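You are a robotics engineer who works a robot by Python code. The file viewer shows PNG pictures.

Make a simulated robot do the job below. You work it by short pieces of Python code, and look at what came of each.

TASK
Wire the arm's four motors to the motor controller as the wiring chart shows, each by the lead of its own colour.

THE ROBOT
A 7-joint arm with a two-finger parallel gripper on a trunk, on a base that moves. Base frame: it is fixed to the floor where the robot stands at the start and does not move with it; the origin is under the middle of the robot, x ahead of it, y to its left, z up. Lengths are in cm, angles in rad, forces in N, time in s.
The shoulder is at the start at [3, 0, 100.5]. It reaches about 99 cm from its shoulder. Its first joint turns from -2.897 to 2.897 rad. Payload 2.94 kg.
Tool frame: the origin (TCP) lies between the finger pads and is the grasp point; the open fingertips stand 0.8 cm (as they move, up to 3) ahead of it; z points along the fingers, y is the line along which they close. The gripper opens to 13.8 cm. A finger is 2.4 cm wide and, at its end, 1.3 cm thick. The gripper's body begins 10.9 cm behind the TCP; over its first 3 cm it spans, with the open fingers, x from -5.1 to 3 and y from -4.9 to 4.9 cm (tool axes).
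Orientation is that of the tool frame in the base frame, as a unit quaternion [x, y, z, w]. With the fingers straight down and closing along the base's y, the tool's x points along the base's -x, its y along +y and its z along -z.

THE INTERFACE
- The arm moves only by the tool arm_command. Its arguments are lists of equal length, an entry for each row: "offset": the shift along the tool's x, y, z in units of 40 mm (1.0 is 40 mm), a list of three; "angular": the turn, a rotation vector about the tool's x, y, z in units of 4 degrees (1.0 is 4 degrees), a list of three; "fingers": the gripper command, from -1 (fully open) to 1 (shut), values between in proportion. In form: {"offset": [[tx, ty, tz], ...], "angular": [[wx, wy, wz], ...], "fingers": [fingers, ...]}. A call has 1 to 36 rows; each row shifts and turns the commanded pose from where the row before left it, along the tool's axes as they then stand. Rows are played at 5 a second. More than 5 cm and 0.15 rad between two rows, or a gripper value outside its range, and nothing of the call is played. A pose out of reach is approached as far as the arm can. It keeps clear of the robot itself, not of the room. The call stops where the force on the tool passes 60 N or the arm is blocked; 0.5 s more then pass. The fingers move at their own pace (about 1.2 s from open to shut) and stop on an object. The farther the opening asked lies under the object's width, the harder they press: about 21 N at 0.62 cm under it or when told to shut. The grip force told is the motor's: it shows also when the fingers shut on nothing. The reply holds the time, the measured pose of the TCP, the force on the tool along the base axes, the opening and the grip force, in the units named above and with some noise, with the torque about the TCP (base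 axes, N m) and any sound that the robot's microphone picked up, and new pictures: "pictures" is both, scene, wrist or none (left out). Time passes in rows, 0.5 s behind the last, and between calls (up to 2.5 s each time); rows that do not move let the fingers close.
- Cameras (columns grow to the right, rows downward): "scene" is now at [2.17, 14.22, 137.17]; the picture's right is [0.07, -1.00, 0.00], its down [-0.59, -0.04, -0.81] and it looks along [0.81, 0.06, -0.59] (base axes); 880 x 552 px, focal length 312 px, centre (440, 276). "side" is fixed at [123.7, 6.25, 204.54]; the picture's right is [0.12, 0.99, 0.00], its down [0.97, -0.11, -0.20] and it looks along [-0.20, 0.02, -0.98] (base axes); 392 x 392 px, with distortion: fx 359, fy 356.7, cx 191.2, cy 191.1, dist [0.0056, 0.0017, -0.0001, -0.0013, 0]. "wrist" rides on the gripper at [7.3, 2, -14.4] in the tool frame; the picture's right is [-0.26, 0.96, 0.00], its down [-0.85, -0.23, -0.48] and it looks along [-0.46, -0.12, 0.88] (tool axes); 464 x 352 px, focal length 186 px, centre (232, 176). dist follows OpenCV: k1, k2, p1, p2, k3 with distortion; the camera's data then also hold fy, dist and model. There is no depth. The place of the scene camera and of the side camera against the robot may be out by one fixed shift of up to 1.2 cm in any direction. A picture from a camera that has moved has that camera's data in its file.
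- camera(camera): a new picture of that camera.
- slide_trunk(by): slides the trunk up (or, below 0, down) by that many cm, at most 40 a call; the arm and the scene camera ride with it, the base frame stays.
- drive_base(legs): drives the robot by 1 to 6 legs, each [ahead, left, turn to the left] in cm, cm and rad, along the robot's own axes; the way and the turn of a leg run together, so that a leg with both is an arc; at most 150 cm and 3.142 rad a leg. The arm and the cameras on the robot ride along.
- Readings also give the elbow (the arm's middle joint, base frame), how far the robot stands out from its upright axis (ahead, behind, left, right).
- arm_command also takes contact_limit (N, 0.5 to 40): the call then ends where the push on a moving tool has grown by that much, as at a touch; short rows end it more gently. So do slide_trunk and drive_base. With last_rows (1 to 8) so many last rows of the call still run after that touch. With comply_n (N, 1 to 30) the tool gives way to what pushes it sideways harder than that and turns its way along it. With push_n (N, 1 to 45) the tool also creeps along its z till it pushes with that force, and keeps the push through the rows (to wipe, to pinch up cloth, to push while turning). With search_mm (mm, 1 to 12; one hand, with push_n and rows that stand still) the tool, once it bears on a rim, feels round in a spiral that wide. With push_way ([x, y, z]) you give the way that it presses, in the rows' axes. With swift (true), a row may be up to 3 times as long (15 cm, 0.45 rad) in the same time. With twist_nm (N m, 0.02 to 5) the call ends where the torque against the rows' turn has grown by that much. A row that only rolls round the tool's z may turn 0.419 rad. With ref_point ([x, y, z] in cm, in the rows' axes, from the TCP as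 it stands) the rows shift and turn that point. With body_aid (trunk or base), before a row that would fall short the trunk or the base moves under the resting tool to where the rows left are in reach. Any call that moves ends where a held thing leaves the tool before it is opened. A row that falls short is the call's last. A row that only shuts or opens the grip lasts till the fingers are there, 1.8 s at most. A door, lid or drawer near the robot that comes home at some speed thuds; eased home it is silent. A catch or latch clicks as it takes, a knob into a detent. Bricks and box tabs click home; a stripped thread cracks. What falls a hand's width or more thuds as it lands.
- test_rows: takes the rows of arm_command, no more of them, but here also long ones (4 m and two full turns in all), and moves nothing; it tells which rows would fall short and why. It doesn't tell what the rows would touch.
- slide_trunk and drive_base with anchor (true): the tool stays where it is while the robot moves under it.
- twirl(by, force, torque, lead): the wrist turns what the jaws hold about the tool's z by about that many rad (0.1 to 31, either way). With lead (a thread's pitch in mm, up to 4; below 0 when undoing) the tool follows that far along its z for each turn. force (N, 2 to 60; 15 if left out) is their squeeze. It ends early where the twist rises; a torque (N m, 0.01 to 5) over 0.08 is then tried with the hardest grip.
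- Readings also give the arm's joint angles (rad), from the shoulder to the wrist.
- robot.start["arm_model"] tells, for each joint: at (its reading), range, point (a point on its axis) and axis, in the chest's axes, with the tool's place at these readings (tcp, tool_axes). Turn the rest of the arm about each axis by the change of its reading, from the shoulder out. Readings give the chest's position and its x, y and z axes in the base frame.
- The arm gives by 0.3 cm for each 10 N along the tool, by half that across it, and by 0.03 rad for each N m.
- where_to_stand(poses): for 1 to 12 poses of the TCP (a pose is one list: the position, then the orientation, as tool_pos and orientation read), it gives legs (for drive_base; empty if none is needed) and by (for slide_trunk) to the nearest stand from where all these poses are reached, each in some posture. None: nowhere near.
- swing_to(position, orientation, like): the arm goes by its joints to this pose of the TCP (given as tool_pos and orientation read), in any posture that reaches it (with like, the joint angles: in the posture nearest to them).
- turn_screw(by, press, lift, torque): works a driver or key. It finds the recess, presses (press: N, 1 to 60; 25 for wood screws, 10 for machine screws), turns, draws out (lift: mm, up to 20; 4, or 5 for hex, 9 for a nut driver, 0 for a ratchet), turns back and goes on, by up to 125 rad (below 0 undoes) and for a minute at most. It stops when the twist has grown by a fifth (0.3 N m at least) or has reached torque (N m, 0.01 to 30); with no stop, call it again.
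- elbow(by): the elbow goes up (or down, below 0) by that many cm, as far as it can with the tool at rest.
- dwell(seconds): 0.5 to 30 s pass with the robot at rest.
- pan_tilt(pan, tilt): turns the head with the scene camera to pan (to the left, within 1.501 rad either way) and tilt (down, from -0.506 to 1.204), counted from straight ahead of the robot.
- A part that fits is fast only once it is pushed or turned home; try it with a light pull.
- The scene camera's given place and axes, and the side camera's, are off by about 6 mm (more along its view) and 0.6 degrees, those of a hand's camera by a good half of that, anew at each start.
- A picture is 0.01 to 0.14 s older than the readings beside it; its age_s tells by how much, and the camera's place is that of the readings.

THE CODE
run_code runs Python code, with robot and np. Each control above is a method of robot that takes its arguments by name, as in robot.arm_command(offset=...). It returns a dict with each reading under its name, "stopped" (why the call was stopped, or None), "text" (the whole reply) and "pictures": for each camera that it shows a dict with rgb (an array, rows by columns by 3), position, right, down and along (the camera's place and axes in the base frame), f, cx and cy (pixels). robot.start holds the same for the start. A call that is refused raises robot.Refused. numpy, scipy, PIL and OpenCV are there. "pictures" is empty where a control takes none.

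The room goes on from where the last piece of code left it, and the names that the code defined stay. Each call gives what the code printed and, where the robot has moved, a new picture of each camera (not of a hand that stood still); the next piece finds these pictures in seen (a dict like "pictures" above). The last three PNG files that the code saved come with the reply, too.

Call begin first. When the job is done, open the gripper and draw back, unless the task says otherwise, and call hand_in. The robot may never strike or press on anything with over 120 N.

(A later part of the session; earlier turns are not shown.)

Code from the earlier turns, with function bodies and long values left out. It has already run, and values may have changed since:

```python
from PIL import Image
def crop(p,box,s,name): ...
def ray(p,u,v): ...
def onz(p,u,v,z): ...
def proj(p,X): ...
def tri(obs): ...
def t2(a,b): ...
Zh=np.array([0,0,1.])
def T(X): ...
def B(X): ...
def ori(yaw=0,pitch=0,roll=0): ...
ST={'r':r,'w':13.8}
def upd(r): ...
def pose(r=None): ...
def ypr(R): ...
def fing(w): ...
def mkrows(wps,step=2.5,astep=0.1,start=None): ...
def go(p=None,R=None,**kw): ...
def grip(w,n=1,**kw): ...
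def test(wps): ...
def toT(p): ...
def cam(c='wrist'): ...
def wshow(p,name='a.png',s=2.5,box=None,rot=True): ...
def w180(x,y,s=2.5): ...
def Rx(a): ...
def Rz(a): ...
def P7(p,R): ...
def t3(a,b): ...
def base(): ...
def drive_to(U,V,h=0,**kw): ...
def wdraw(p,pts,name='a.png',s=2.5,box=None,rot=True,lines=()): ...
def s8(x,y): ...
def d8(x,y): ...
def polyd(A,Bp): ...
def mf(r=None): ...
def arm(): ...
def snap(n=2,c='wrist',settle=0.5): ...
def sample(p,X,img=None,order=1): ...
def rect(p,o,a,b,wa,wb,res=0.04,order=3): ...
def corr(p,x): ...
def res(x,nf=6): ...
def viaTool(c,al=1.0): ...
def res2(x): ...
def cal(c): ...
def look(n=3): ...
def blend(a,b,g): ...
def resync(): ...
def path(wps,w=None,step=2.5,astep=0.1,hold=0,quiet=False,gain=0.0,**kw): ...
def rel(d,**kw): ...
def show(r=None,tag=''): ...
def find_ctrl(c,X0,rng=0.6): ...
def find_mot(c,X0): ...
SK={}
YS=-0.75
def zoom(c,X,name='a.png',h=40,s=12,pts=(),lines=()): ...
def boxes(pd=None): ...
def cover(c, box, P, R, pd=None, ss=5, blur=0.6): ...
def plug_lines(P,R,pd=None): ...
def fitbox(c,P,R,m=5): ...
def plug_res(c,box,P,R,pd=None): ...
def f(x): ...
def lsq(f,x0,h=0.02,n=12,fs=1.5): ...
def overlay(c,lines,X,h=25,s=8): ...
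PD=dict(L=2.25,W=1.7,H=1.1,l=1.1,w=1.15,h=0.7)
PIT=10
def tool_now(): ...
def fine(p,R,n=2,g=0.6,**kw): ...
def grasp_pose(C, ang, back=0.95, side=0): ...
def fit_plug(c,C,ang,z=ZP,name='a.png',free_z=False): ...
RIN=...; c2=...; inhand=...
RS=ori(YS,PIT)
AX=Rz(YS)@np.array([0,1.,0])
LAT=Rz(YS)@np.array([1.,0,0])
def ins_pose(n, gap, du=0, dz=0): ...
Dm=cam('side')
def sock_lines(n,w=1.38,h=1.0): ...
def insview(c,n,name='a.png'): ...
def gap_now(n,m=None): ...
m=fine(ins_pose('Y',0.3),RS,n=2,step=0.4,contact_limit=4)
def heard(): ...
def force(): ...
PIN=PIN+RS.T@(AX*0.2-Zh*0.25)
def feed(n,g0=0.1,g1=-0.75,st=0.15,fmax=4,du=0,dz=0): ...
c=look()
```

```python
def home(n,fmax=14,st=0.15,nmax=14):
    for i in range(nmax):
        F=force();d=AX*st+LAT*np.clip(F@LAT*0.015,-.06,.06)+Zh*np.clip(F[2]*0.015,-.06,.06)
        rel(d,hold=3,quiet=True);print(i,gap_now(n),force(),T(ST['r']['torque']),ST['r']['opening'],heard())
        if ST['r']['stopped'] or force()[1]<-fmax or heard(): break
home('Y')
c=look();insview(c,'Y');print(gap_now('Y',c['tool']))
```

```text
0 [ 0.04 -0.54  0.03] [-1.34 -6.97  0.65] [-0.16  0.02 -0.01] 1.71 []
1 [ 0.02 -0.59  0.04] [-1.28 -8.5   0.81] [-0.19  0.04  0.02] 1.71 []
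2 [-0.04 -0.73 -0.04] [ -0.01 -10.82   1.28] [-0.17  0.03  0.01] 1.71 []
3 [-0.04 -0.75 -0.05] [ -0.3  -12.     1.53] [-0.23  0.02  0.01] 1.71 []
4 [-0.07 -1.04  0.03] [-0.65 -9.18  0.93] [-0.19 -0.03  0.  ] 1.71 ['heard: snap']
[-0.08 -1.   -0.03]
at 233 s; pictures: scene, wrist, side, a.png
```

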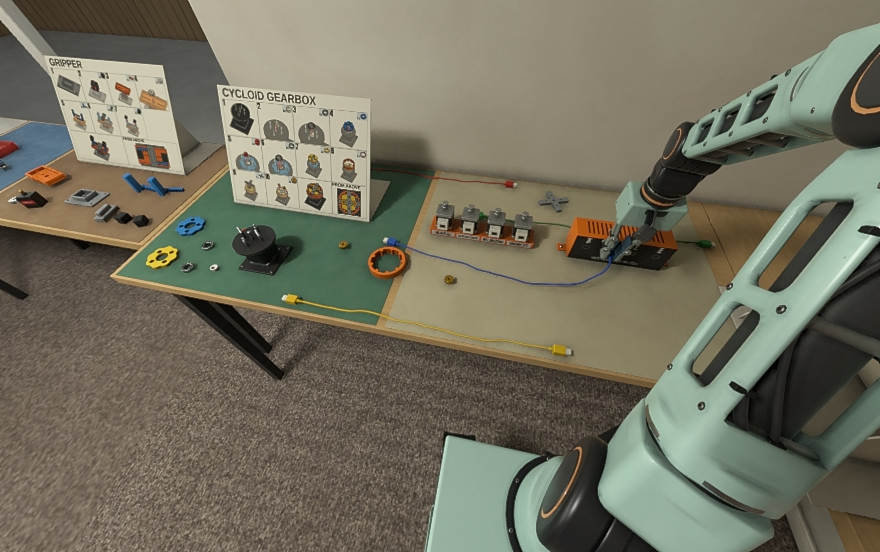

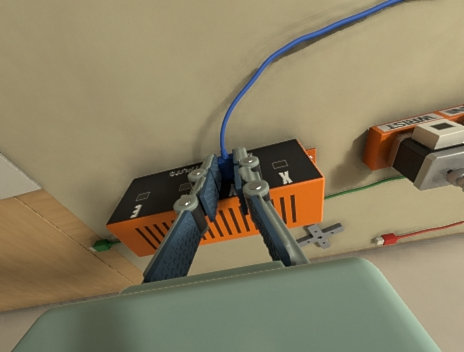

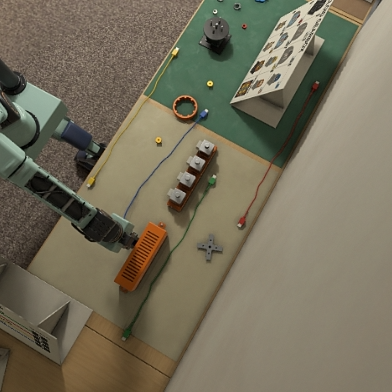

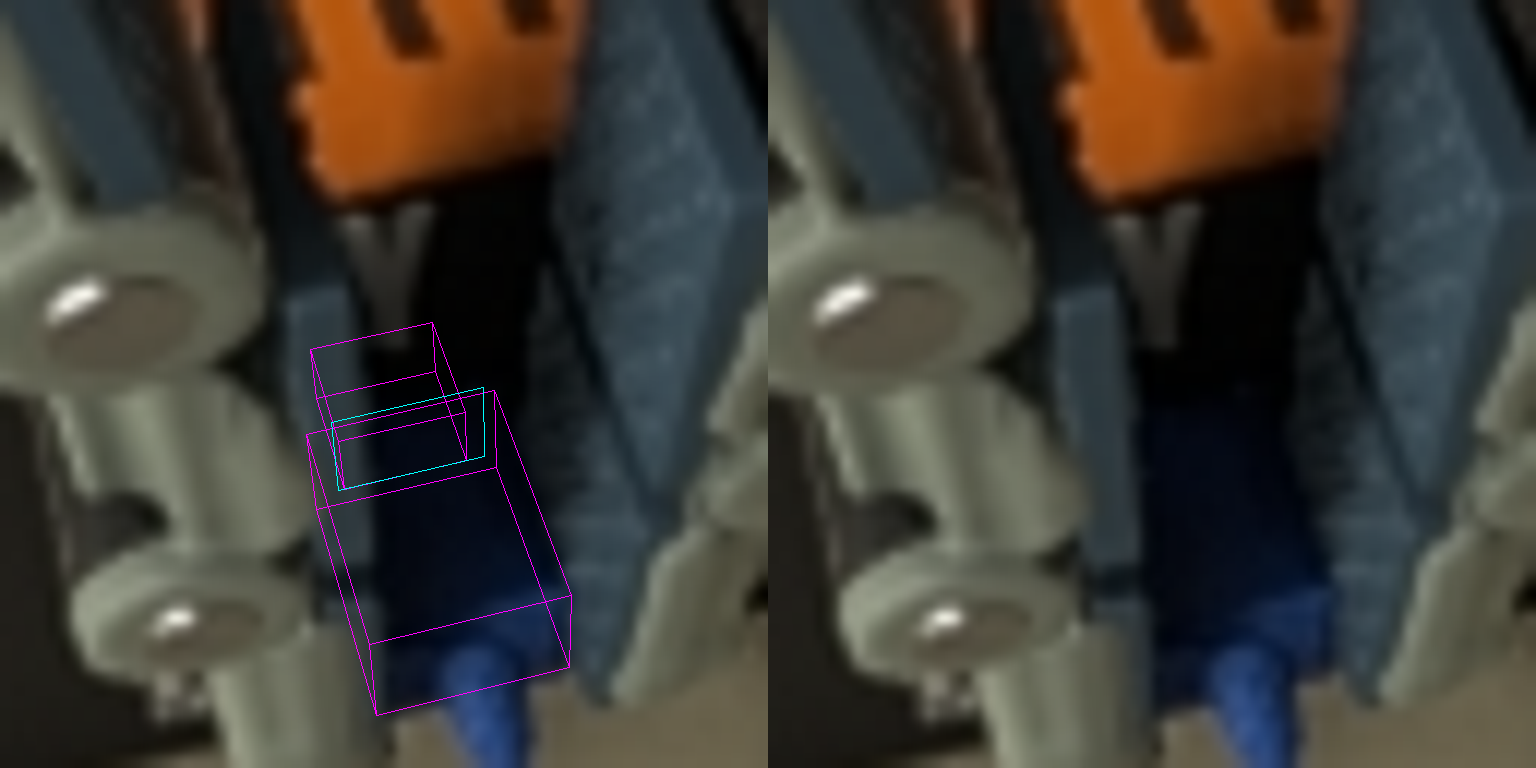

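```python
def confirm(n,fpush=13,fpull=2.5):
    for i in range(4):
        if force()[1]<-fpush: break
        rel(AX*0.1,hold=3,quiet=True);print('push',gap_now(n),force(),heard())
    for i in range(14):
        F=force()
        if F[1]>fpull: break
        rel(-AX*(0.2 if F[1]<-6 else 0.08)+LAT*np.clip(F@LAT*0.015,-.06,.06)+Zh*np.clip(F[2]*0.015,-.06,.06),hold=3,quiet=True);print('pull',gap_now(n),force(),heard())
        if gap_now(n)[1]>-0.75: print('SLIPPING');break
    rel(AX*(force()[1]+3)*0.025,hold=3,quiet=True);print('rest',gap_now(n),force())
confirm('Y')
```

```text
push [-0.07 -1.04  0.03] [-0.5  -9.3   1.08] []
push [-0.08 -1.09  0.04] [ -0.3  -11.53   1.91] []
push [-0.08 -1.09  0.04] [ -0.8  -11.46   1.84] []
push [-0.08 -1.1   0.04] [ -0.28 -14.65   2.57] []
pull [-0.07 -1.1   0.05] [  0.9  -10.37   1.19] []
pull [-0.06 -1.09  0.04] [ 0.46 -6.62  0.63] []
pull [-0.07 -1.08  0.04] [-0.18 -2.64 -2.72] []
pull [-0.08 -1.09  0.05] [ 1.53 -0.54 -3.24] []
pull [-0.07 -1.1   0.05] [ 0.91 -0.81 -0.46] []
pull [-0.09 -1.09  0.04] [ 0.15  2.02 -0.76] []
pull [-0.08 -1.09  0.05] [-0.43  4.59 -0.49] []
rest [-0.08 -1.09  0.05] [0.04 0.5  0.57]
at 244 s; pictures: scene, wrist, side
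```

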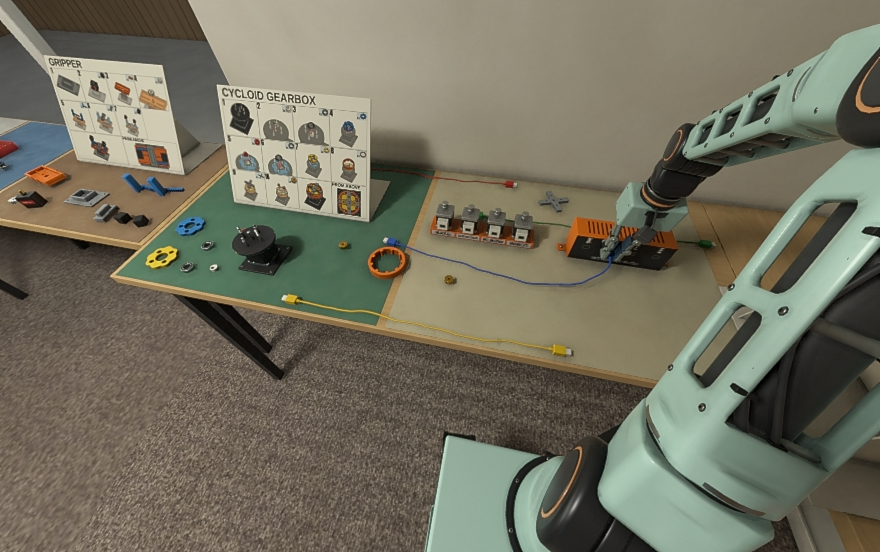

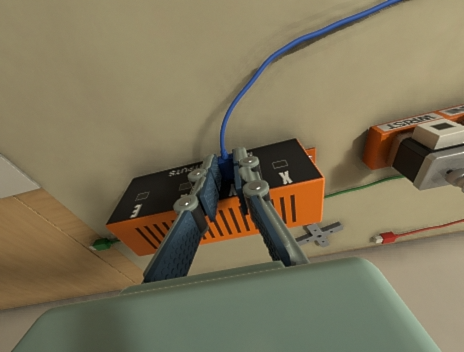

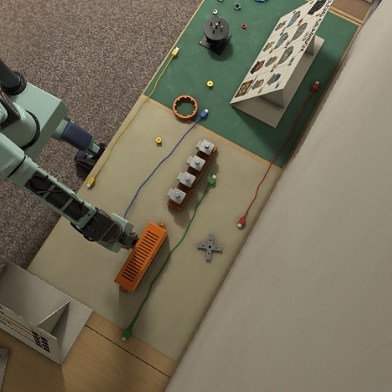

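```python
def release():
    grip(2.7,n=3)
    rel(-AX*0.5,quiet=True,step=0.5)
    rel(-AX*0.5+Zh*7,step=1.0,quiet=True)
def seat_view(c,names,name='a.png'):
    ims=[]
    for n in names:
        P=SK[n]-AX*PD['L']/2;ims.append(overlay(c,plug_lines(P,Rz(90+YS))[:12],P,h=22,s=10))
    Image.fromarray(np.hstack(ims)).save(name)
release()
c=look();seat_view(c,['Y'])
Ds=cam('side');C=onz(Ds,205,114,81.2)+[0.2,0.8,0];print(C)
go([75,52,98],ori(40,PIT),quiet=True)
p,R=grasp_pose(C,172)
go(p+[0,0,12],R);fine(p+[0,0,7],R,n=1);arm()
c=look();wshow(c,'b.png')
```

```text
t 245.1 p [99.78 57.22 87.36] ypr [-0.66 10.16  0.03] Fm [-0.06  0.27  0.11] M [-0.03  0.01  0.  ] open 2.73 gf 0.1 stop None
[46.39 56.18 81.2 ]
 t 253.7 p [47.53 56.07 95.07] ypr [81.78  9.89  0.05] F [ 0.21 -0.46 -0.3 ] M [-0.01  0.03 -0.01] open 2.73 gf 0.1 stop None
    err [ 0.19  0.02 -0.36] [-0.07 -0.11 -0.21]
fine err [ 0.01  0.05 -0.2 ] [-0.08  0.03 -0.11]
q [-0.248, 0.848, 0.628, 1.215, -0.382, 1.08, -0.597] elbow [ 77.1   32.6  126.17] chest [ 86.09   1.94 104.4 ]
at 257 s; pictures: scene, wrist, side, a.png, b.png
```

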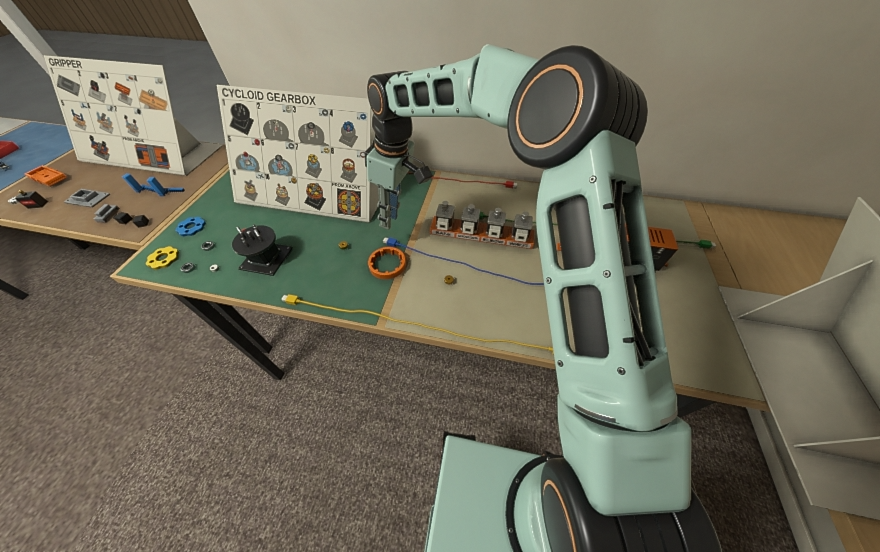

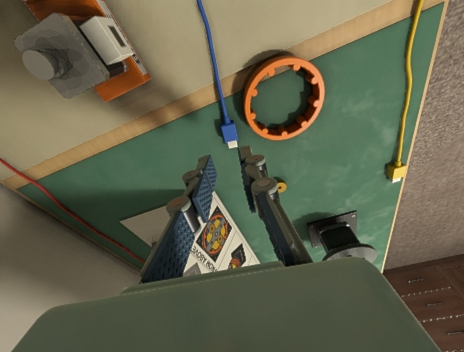

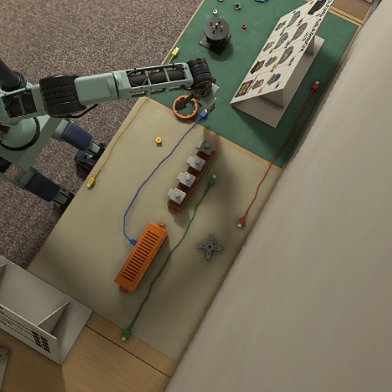

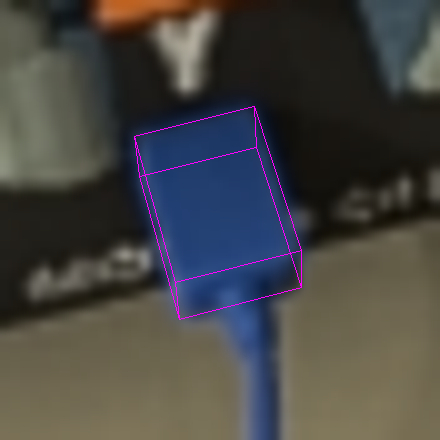

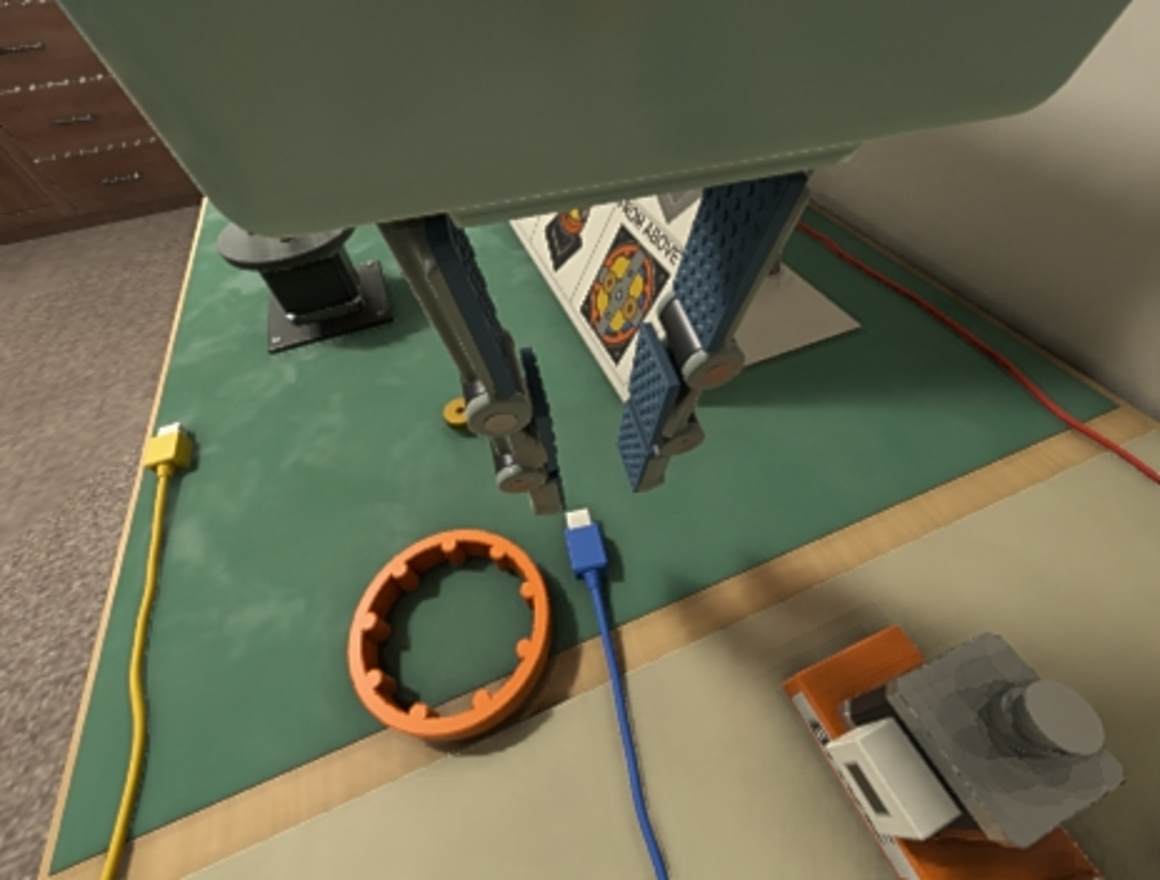

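```python
ZP=80.8
C=onz(c,*w180(586,548),81.35);C,ang=fit_plug(c,C,172,z=ZP)
for z in (81.5,82.3): print([onz(c,*w180(*a),z) for a in[(551,610),(349,655),(465,529),(450,738)]])
```

```text
plug [46.93 55.56 80.8 ] 168.7
[array([49.28, 52.85, 81.5 ]), array([47.54, 43.87, 81.5 ]), array([43.56, 50.16, 81.5 ]), array([52.41, 47.37, 81.5 ])]
[array([49.56, 52.83, 82.3 ]), array([47.88, 44.18, 82.3 ]), array([44.05, 50.25, 82.3 ]), array([52.57, 47.56, 82.3 ])]
at 257 s; pictures: a.png
```

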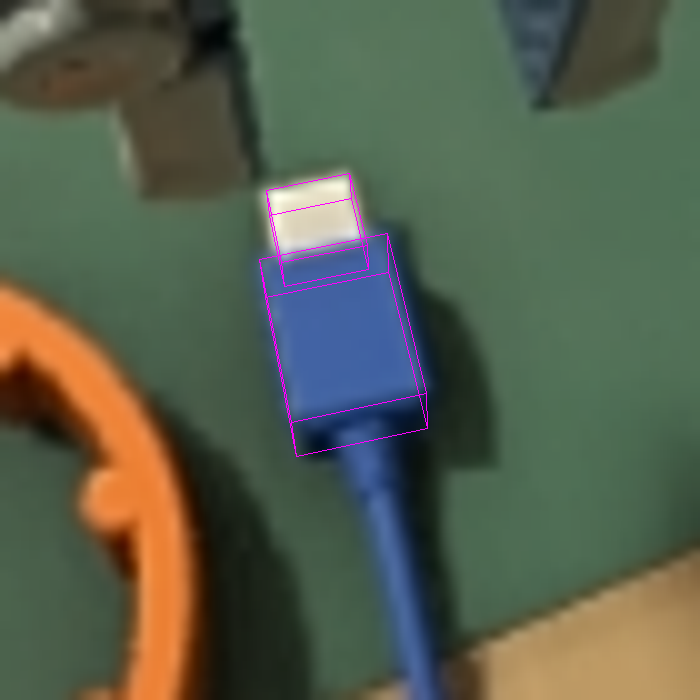

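```python
REF=c2;PIN0=PIN.copy()
def pick(C,ang,side=0,w=2.7,lift=(0,0,3),R=None,p=None):
    global PIN
    if p is None: p,R=grasp_pose(C,ang,side=side)
    fine(p-R[:,2]*0+[0,0,2.2],R,n=1,step=0.6,contact_limit=4,w=w)
    if ST['r']['stopped']: return
    m=fine(p,R,n=1,step=0.3,contact_limit=3)
    if ST['r']['stopped']: return
    c0=look()
    grip(1.9,n=2);grip(0,n=4)
    c1=look();print('tool at grasp',c1['tool'][0])
    rel(lift,step=0.6)
    c2=look();PIN=PIN0.copy()
    ims=[overlay(c,plug_lines(*inhand(c)),inhand(c)[0],h=25,s=12) for c in(c0,c2,REF)]
    Image.fromarray(np.hstack(ims)).save('a.png');return c2
h=pick(C,ang,side=-0.2,w=2.45,lift=(0.5,0.5,3.5))
```

```text
fine err [-0.06  0.11 -0.  ] [-0.1   0.02  0.03]
fine err [ 0.04  0.08 -0.02] [-0.06  0.04  0.02]
 t 265.3 p [47.87 55.67 83.42] ypr [78.79  9.97  0.1 ] Fm [0.41 0.18 0.22] M [-0.01  0.    0.03] open 1.91 gf 0.0 stop None
 t 266.5 p [47.87 55.67 83.42] ypr [78.79  9.97  0.1 ] Fm [ 0.13  0.12 -0.04] M [ 0.01 -0.01  0.02] open 1.72 gf 20.8 stop None
tool at grasp [47.94 55.64 83.41]
 t 268.7 p [48.28 56.18 87.  ] ypr [78.78 10.08  0.15] F [-0.13 -0.34 -0.3 ] M [ 0.01 -0.04  0.01] open 1.72 gf 21.1 stop None
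    err [-0.12  0.12  0.07] [-0.13  0.1   0.09]
at 269 s; pictures: scene, wrist, side, a.png
```

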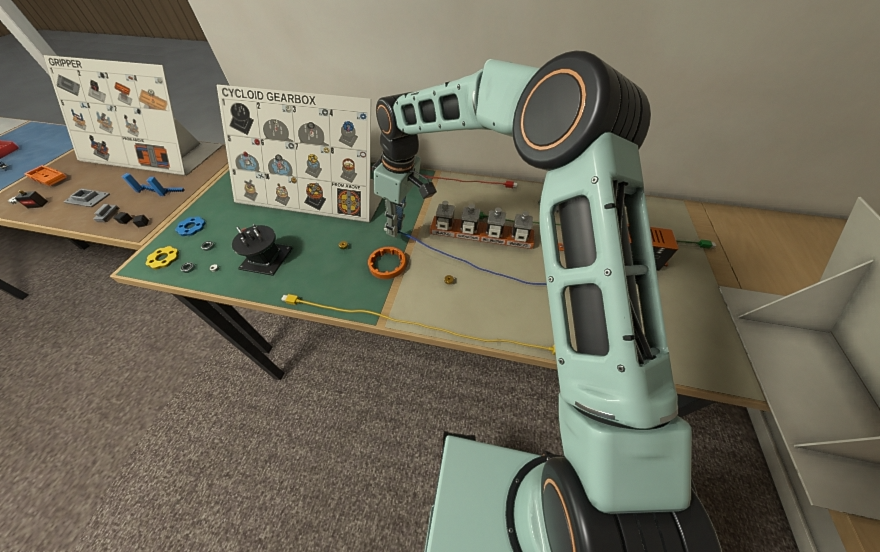

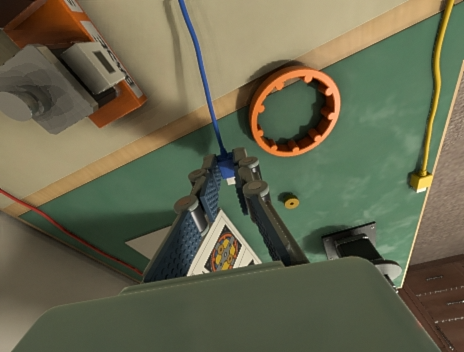

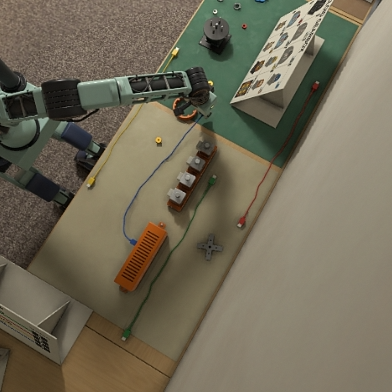

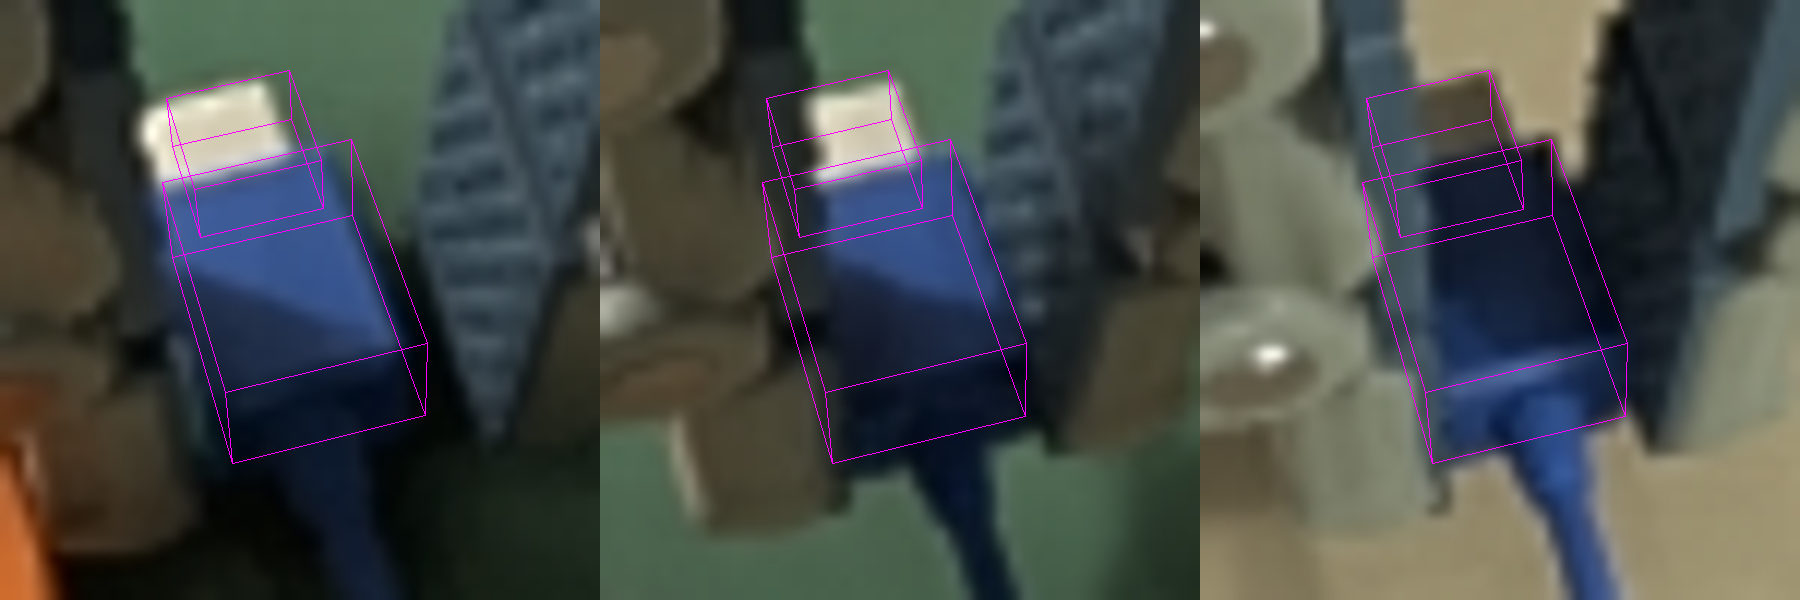

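```python
PIN=PIN0+[0.02,0,0.1]
path([([52,56,99],ori(80,PIT)),([66,54,102],ori(55,PIT))],step=1.2,astep=0.07)
Sa=cam('scene');Da=cam('side')
path([([79,52,98],ori(10,PIT)),([79.3,52.5,90],RS)],step=1.0,astep=0.07)
fine(ins_pose('WRIST',1.2),RS,n=1,step=0.6)
arm()
c=look();insview(c,'WRIST');crop(Da,(50,50,250,300),4,'b.png')
```

```text
t 274.4 p [ 66.12  54.21 102.16] ypr [54.88 10.15  0.21] F [ 0.51  0.49 -0.9 ] M [0.04 0.02 0.  ] open 1.72 gf 21.0 stop None
    err [0.12 0.21 0.16] [-0.08  0.24 -0.09]
 t 279.4 p [79.38 52.63 89.99] ypr [-0.64  9.8  -0.17] F [-0.85 -0.87 -0.9 ] M [0.01 0.01 0.01] open 1.72 gf 20.8 stop None
    err [ 0.08  0.13 -0.01] [-0.2  -0.17  0.08]
fine err [0.08 0.09 0.06] [-0.06 -0.06  0.16]
q [0.127, 0.452, 0.339, 1.883, -0.286, 0.677, 0.389] elbow [ 87.34  23.59 134.88] chest [ 86.09   1.94 104.38]
at 283 s; pictures: scene, wrist, side, a.png, b.png
```

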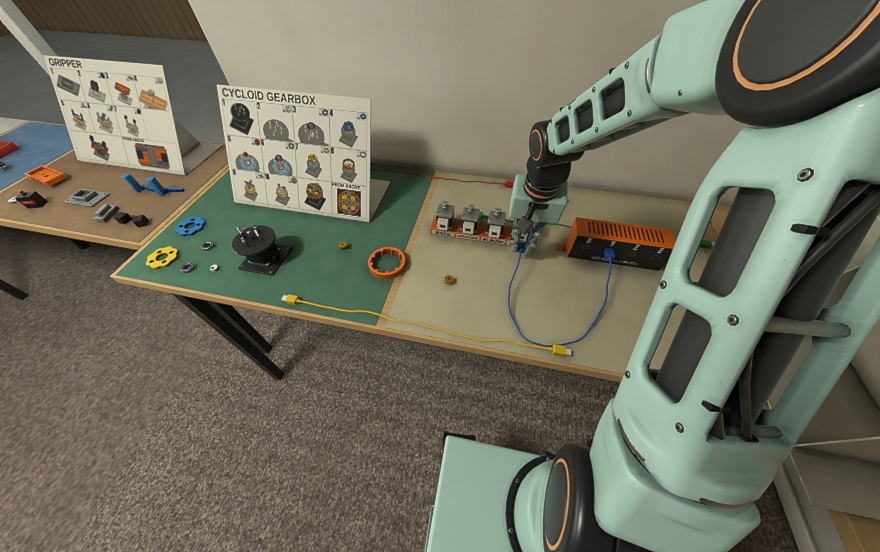

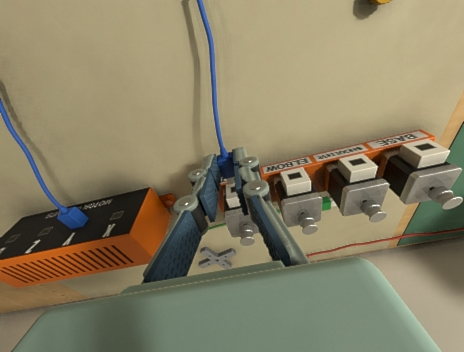

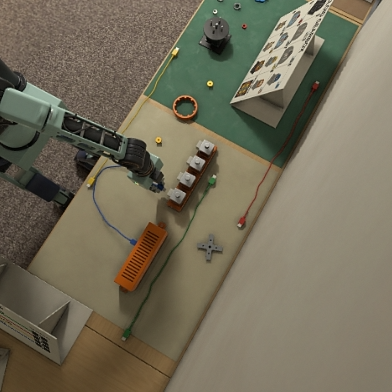

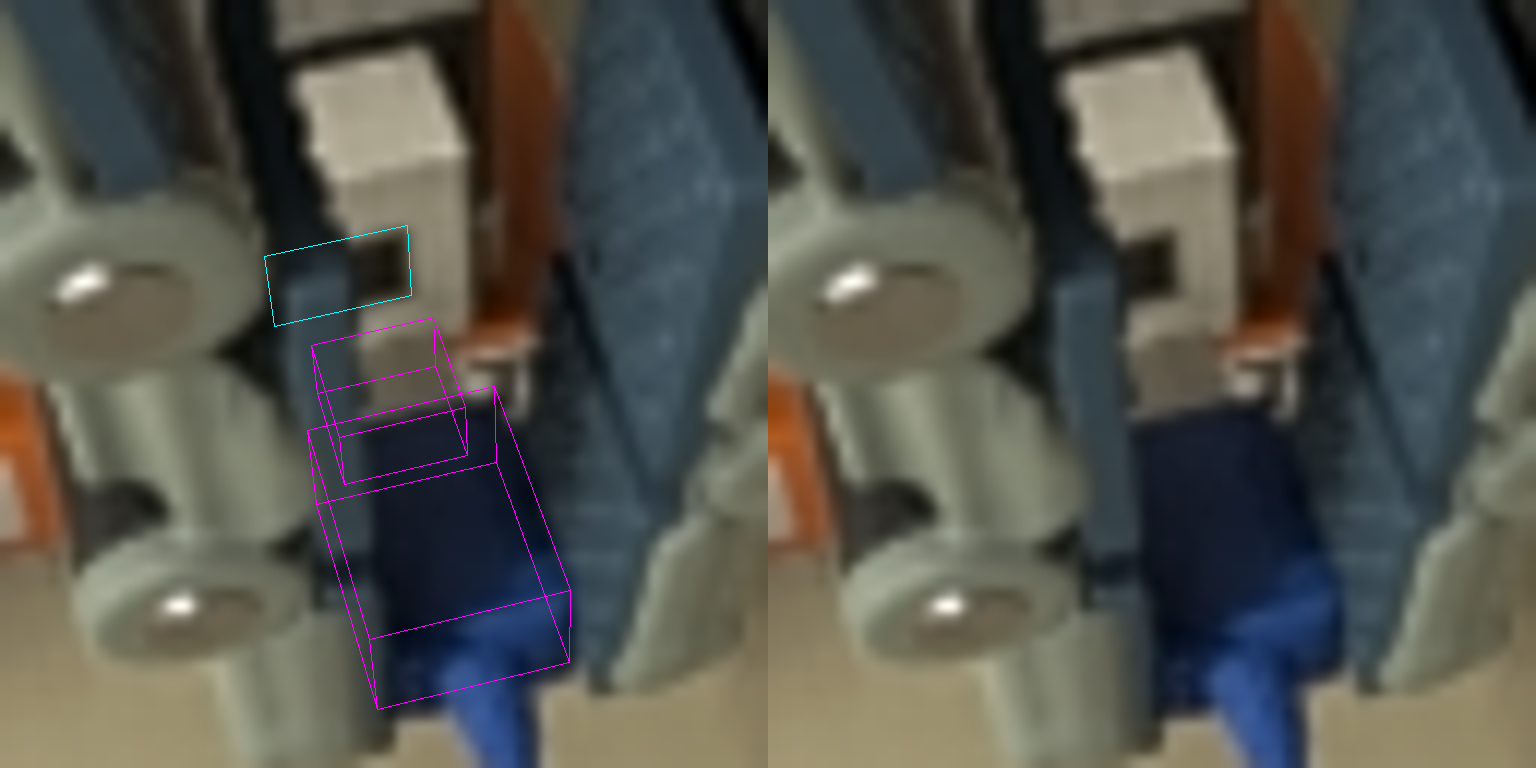

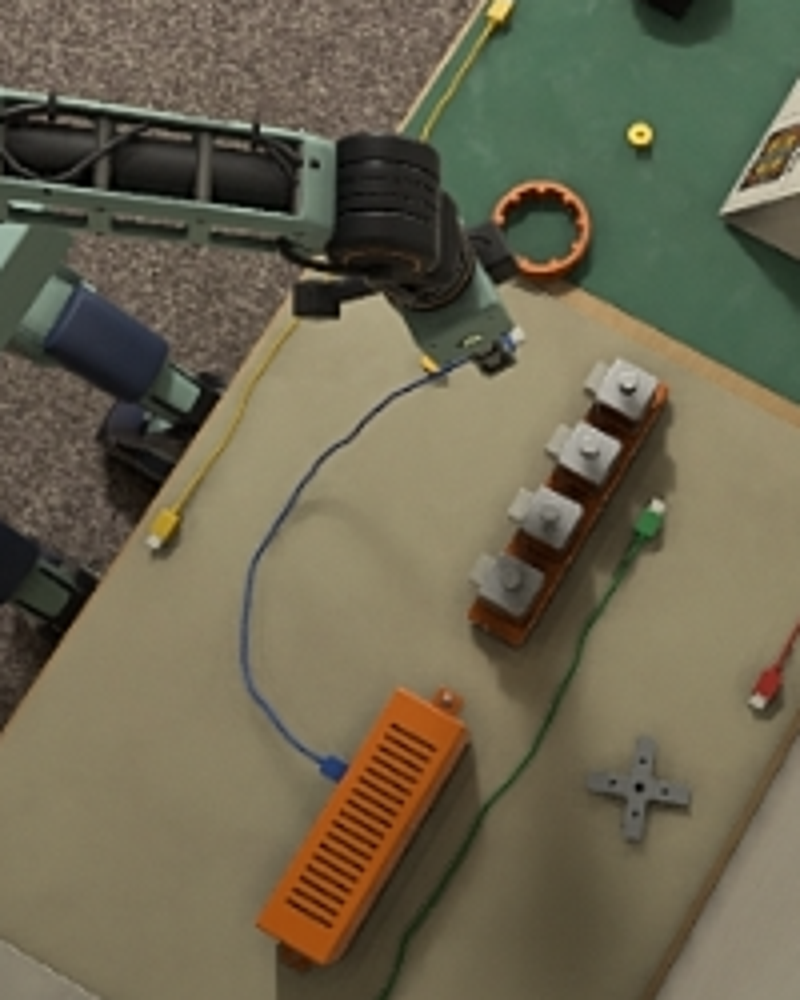

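```python
PIN=PIN+RS.T@(LAT*0.07-AX*0.08)
m=fine(ins_pose('WRIST',0.5),RS,n=2,step=0.4,contact_limit=4);print(gap_now('WRIST',m))
feed('WRIST',g0=0.25,g1=-0.6)
c=look();insview(c,'WRIST');print(gap_now('WRIST',c['tool']))
```

```text
fine err [-0.02  0.07  0.02] [-0.1  -0.04 -0.32]
[0.   0.44 0.01]
0.25 [-0.01  0.25  0.03] [ 0.13  0.04 -0.11] [-0.04 -0.01  0.03] 1.72 []
0.1 [-0.05  0.18 -0.09] [ 0.18 -0.01  0.03] [-0.   -0.03  0.03] 1.72 []
-0.05 [ 0.08 -0.08 -0.12] [ 0.18 -0.16 -0.65] [ 0.   -0.02 -0.02] 1.72 []
-0.2 [-0.04 -0.06 -0.07] [-0.07 -2.82 -0.48] [-0.1   0.03 -0.01] 1.72 []
-0.35 [ 0.01 -0.25 -0.09] [ 1.2  -4.43  0.34] [-0.07  0.01 -0.01] 1.72 []
[ 0.02 -0.33 -0.06]
at 292 s; pictures: scene, wrist, side, a.png
```

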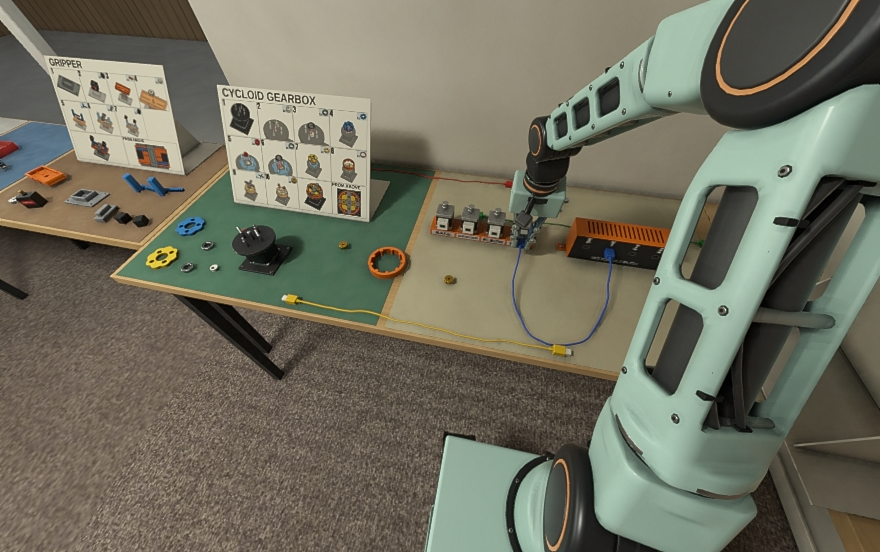

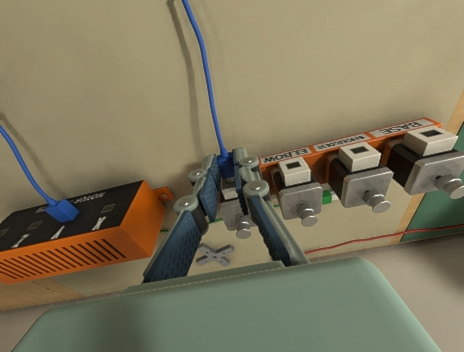

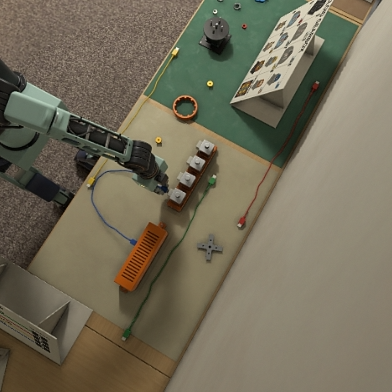

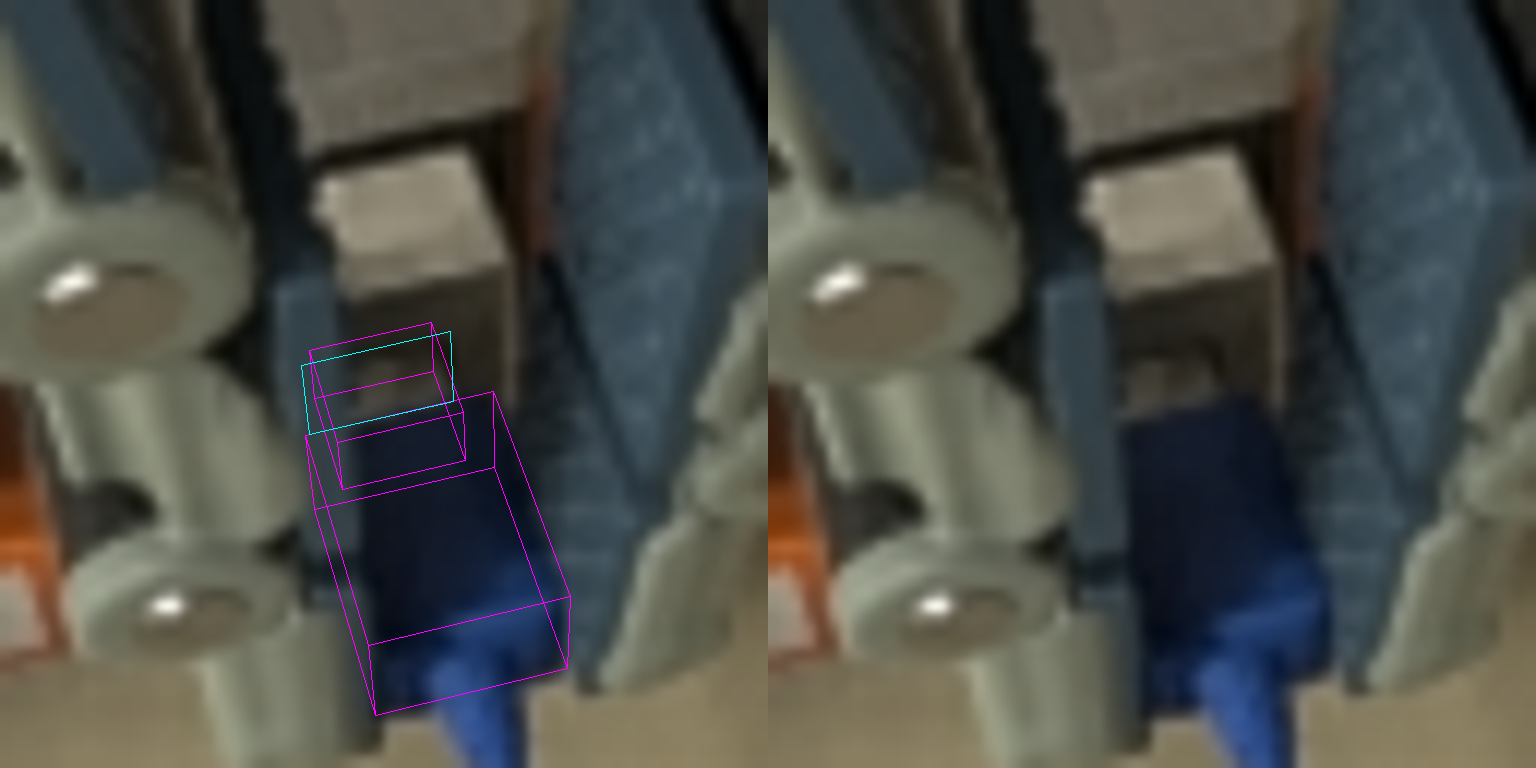

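```python
def finish(n,fmax=16):
    home(n,fmax=fmax)
    if any('snap' in h for h in heard()):
        confirm(n);release();c=look();seat_view(c,[n]);return True
    c=look();insview(c,n);print('NO SNAP',gap_now(n,c['tool']))
finish('WRIST')
```

```text
0 [ 0.13 -0.49 -0.11] [-0.26 -4.1   0.24] [-0.11  0.02  0.04] 1.72 []
1 [ 0.12 -0.52 -0.11] [ 1.01 -5.67  0.92] [-0.11  0.    0.02] 1.72 []
2 [ 0.07 -0.56 -0.08] [-0.27 -7.75  1.68] [-0.14 -0.01  0.  ] 1.72 []
3 [ 0.07 -0.54 -0.02] [-0.06 -9.55 -0.27] [-0.2  -0.01 -0.01] 1.72 []
4 [ 0.07 -0.57 -0.02] [-0.05 -9.97 -0.01] [-0.26  0.01  0.03] 1.72 []
5 [ 0.05 -0.83 -0.04] [ 0.72 -9.64 -0.31] [-0.21 -0.07 -0.03] 1.72 []
6 [-0.01 -1.12  0.02] [-0.01 -9.15  1.23] [-0.22 -0.01  0.  ] 1.72 ['heard: snap']
push [-0.01 -1.15  0.02] [  0.16 -10.15   1.54] []
push [-0.01 -1.16  0.03] [  0.36 -12.35   2.03] []
push [-0.01 -1.15  0.  ] [ -0.29 -14.81   2.73] []
pull [-0.01 -1.15  0.01] [  0.34 -11.09   1.29] []
pull [-0.02 -1.16  0.02] [-0.84 -6.82 -1.01] []
pull [-0.01 -1.15  0.03] [-0.88 -3.54 -1.99] []
pull [ 0.   -1.16  0.03] [-0.14 -0.46 -2.92] []
pull [-0.   -1.15  0.03] [-0.52 -0.59 -2.65] []
pull [-0.01 -1.16  0.03] [-0.5   1.44 -1.02] []
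pull [-0.01 -1.16  0.02] [ 0.95  2.91 -0.28] []
rest [ 0.   -1.16  0.03] [-0.04  0.69 -0.27]
 t 309.1 p [79.17 57.81 87.48] ypr [-0.8  10.21 -0.11] Fm [0.09 0.06 0.24] M [-0.02 -0.   -0.02] open 2.73 gf 0.0 stop None
at 312 s; pictures: scene, wrist, side, a.png
```

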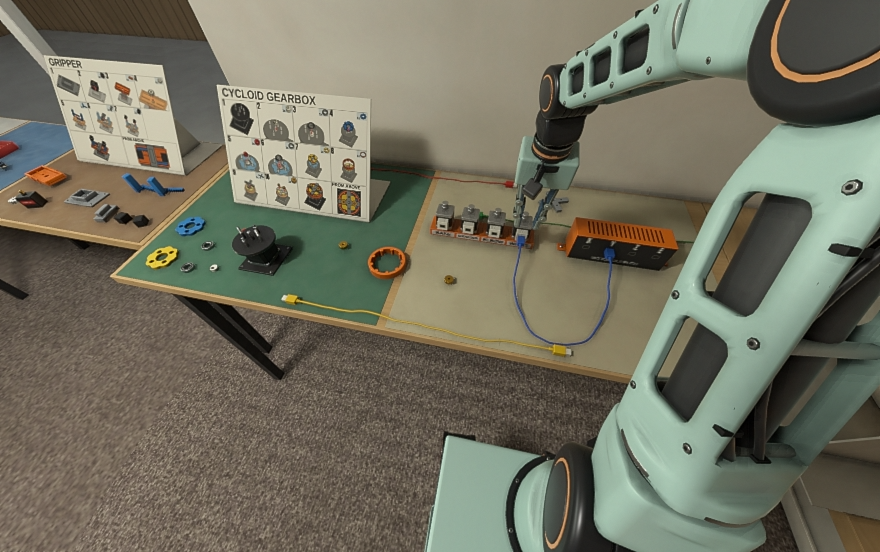

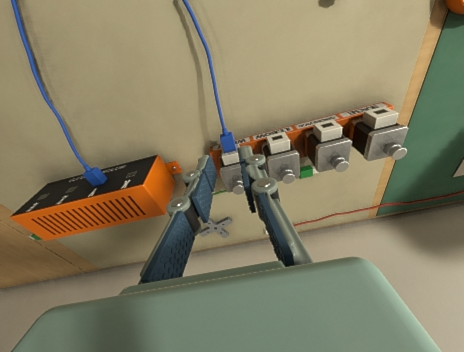

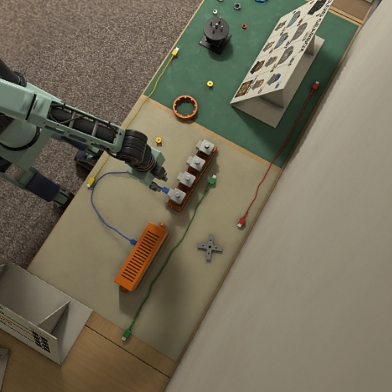

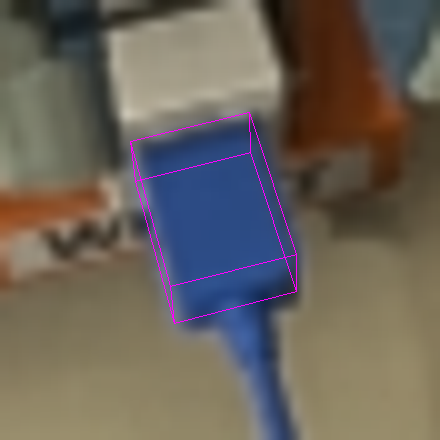

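```python
C=np.array([88.7,33.6,ZP]);ang=0
p,R=grasp_pose(C,ang)
test([([85,42,98],ori(-45,PIT)),(p+[0,0,7],R),(p,R)])
path([([85,42,98],ori(-45,PIT)),(p+[0,0,10],R)]);fine(p+[0,0,7],R,n=1);arm()
c=look();wshow(c,'b.png')
```

```text
every row is in reach
 t 316.3 p [87.79 33.73 93.33] ypr [-90.16  10.05   0.27] F [ 0.24 -0.32 -0.2 ] M [-0.01  0.02  0.01] open 2.73 gf 0.0 stop None
    err [ 0.04  0.13 -0.1 ] [ 0.26 -0.05 -0.11]
fine err [ 0.02  0.06 -0.05] [ 0.13 -0.04  0.17]
q [-0.037, -0.031, 0.068, 2.421, -0.246, 0.784, 1.854] elbow [ 85.86   7.15 140.54] chest [ 86.16   1.93 104.13]
at 319 s; pictures: scene, wrist, side, b.png
```

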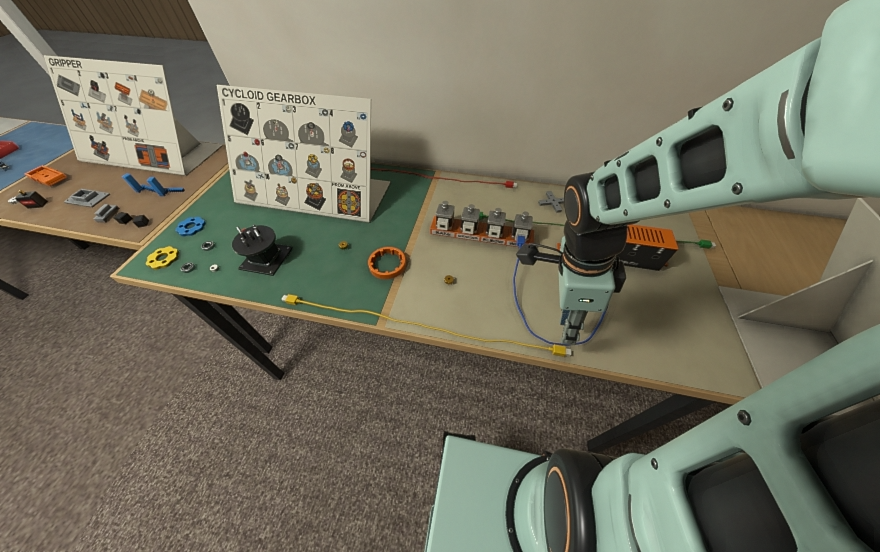

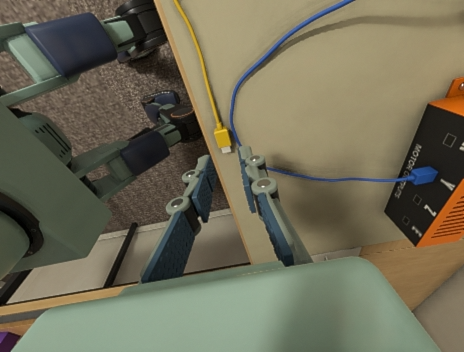

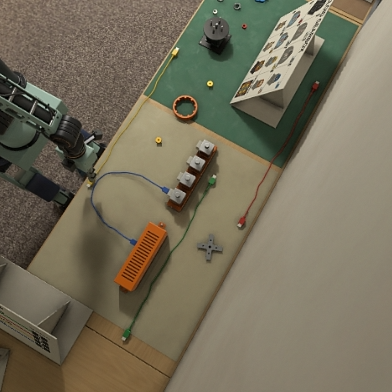

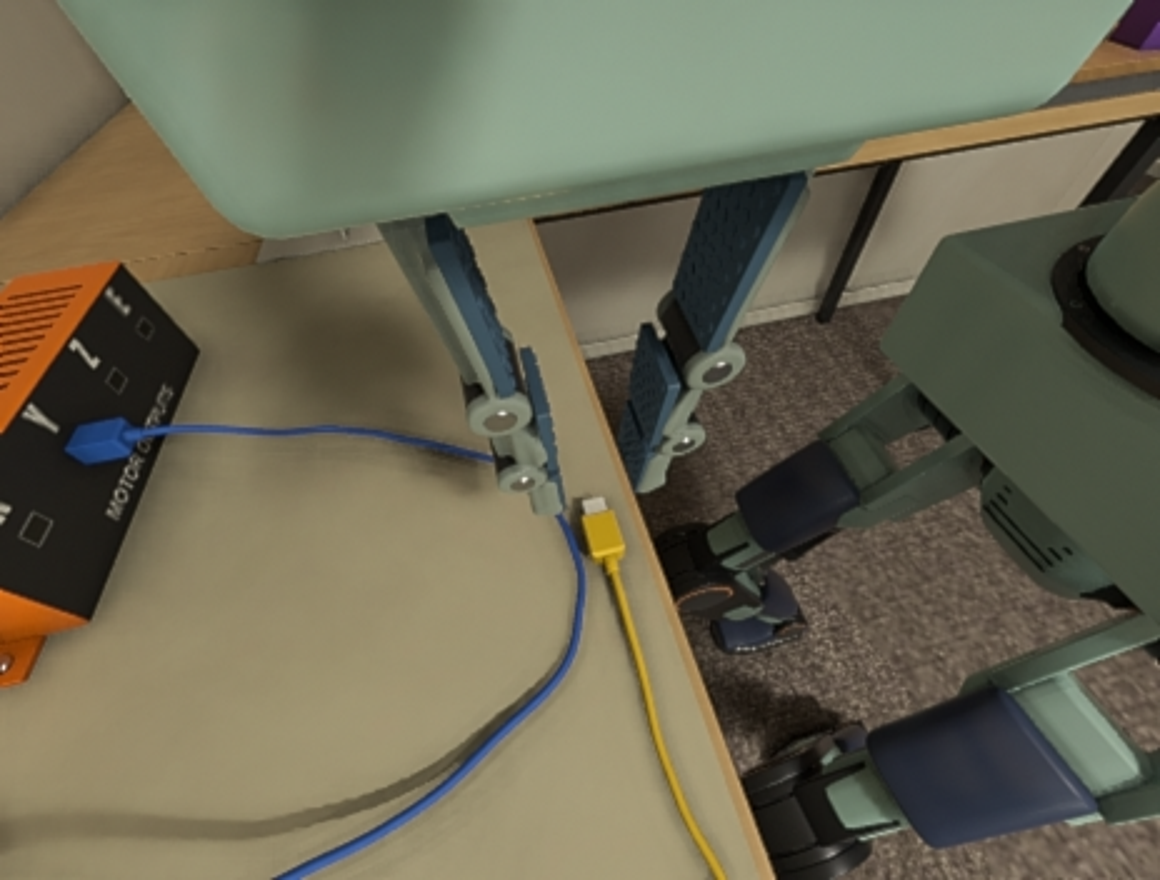

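```python
C=onz(c,*w180(603,535),81.35);C,ang=fit_plug(c,C,0,z=ZP)
for a in [(495,460),(560,517),(578,555),(582,590),(575,645),(555,685)]: print(onz(c,*w180(*a),80.55))
print('edge',onz(c,*w180(660,560),80.3),onz(c,*w180(600,410),80.3))
```

```text
plug [88.74 33.12 80.8 ] -0.3
[95.49 38.05 80.55]
[90.59 35.09 80.55]
[88.16 34.67 80.55]
[86.31 34.93 80.55]
[83.9  35.89 80.55]
[82.51 37.15 80.55]
edge [86.86 30.62 80.3 ] [97.77 30.76 80.3 ]
at 319 s; pictures: a.png
```

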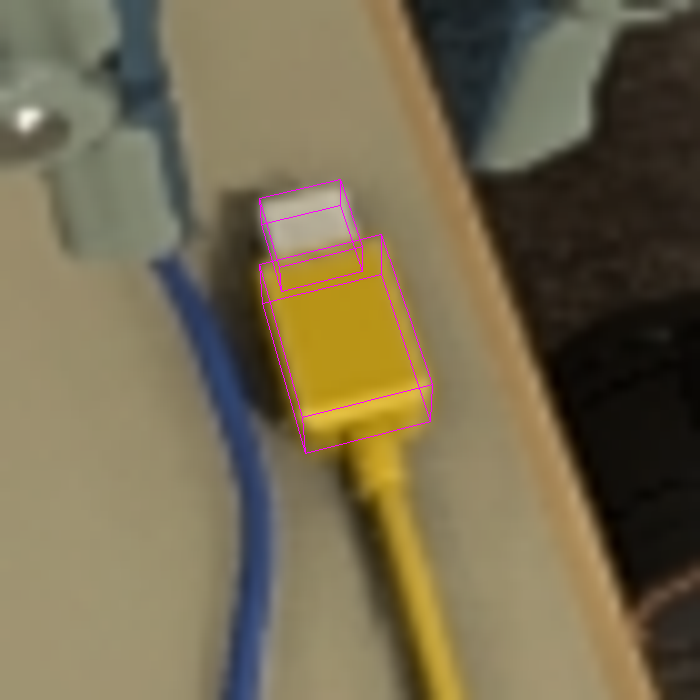

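```python
Rn=ori(-90,0)
fine([93.9,33.2,85.5],Rn,n=1,w=0.4)
fine([93.9,33.2,83.24],Rn,n=1,step=0.4,contact_limit=3)
if not ST['r']['stopped']:
    go([93.0,41.5,83.24],Rn,step=0.5,contact_limit=5)
    rel([0.3,-1,0],quiet=True);rel([0,0,4],quiet=True,step=1)
p,R=grasp_pose(C,ang)
fine(p+[0,0,7],R,n=1,w=2.7)
c=look();wshow(c,'b.png')
```

```text
fine err [-0.01 -0.04  0.06] [0.04 0.29 0.01]
fine err [-0.05  0.12 -0.17] [-0.02  0.34  0.03]
 t 328.7 p [92.82 41.43 83.21] ypr [-89.99  -0.22  -0.07] F [-0.13 -0.34  0.7 ] M [-0.01 -0.02  0.01] open 0.43 gf 0.0 stop None
    err [-0.18 -0.07 -0.03] [-0.07  0.22  0.01]
fine err [ 0.12 -0.01  0.06] [-0.18  0.14  0.05]
at 334 s; pictures: scene, wrist, side, b.png
```

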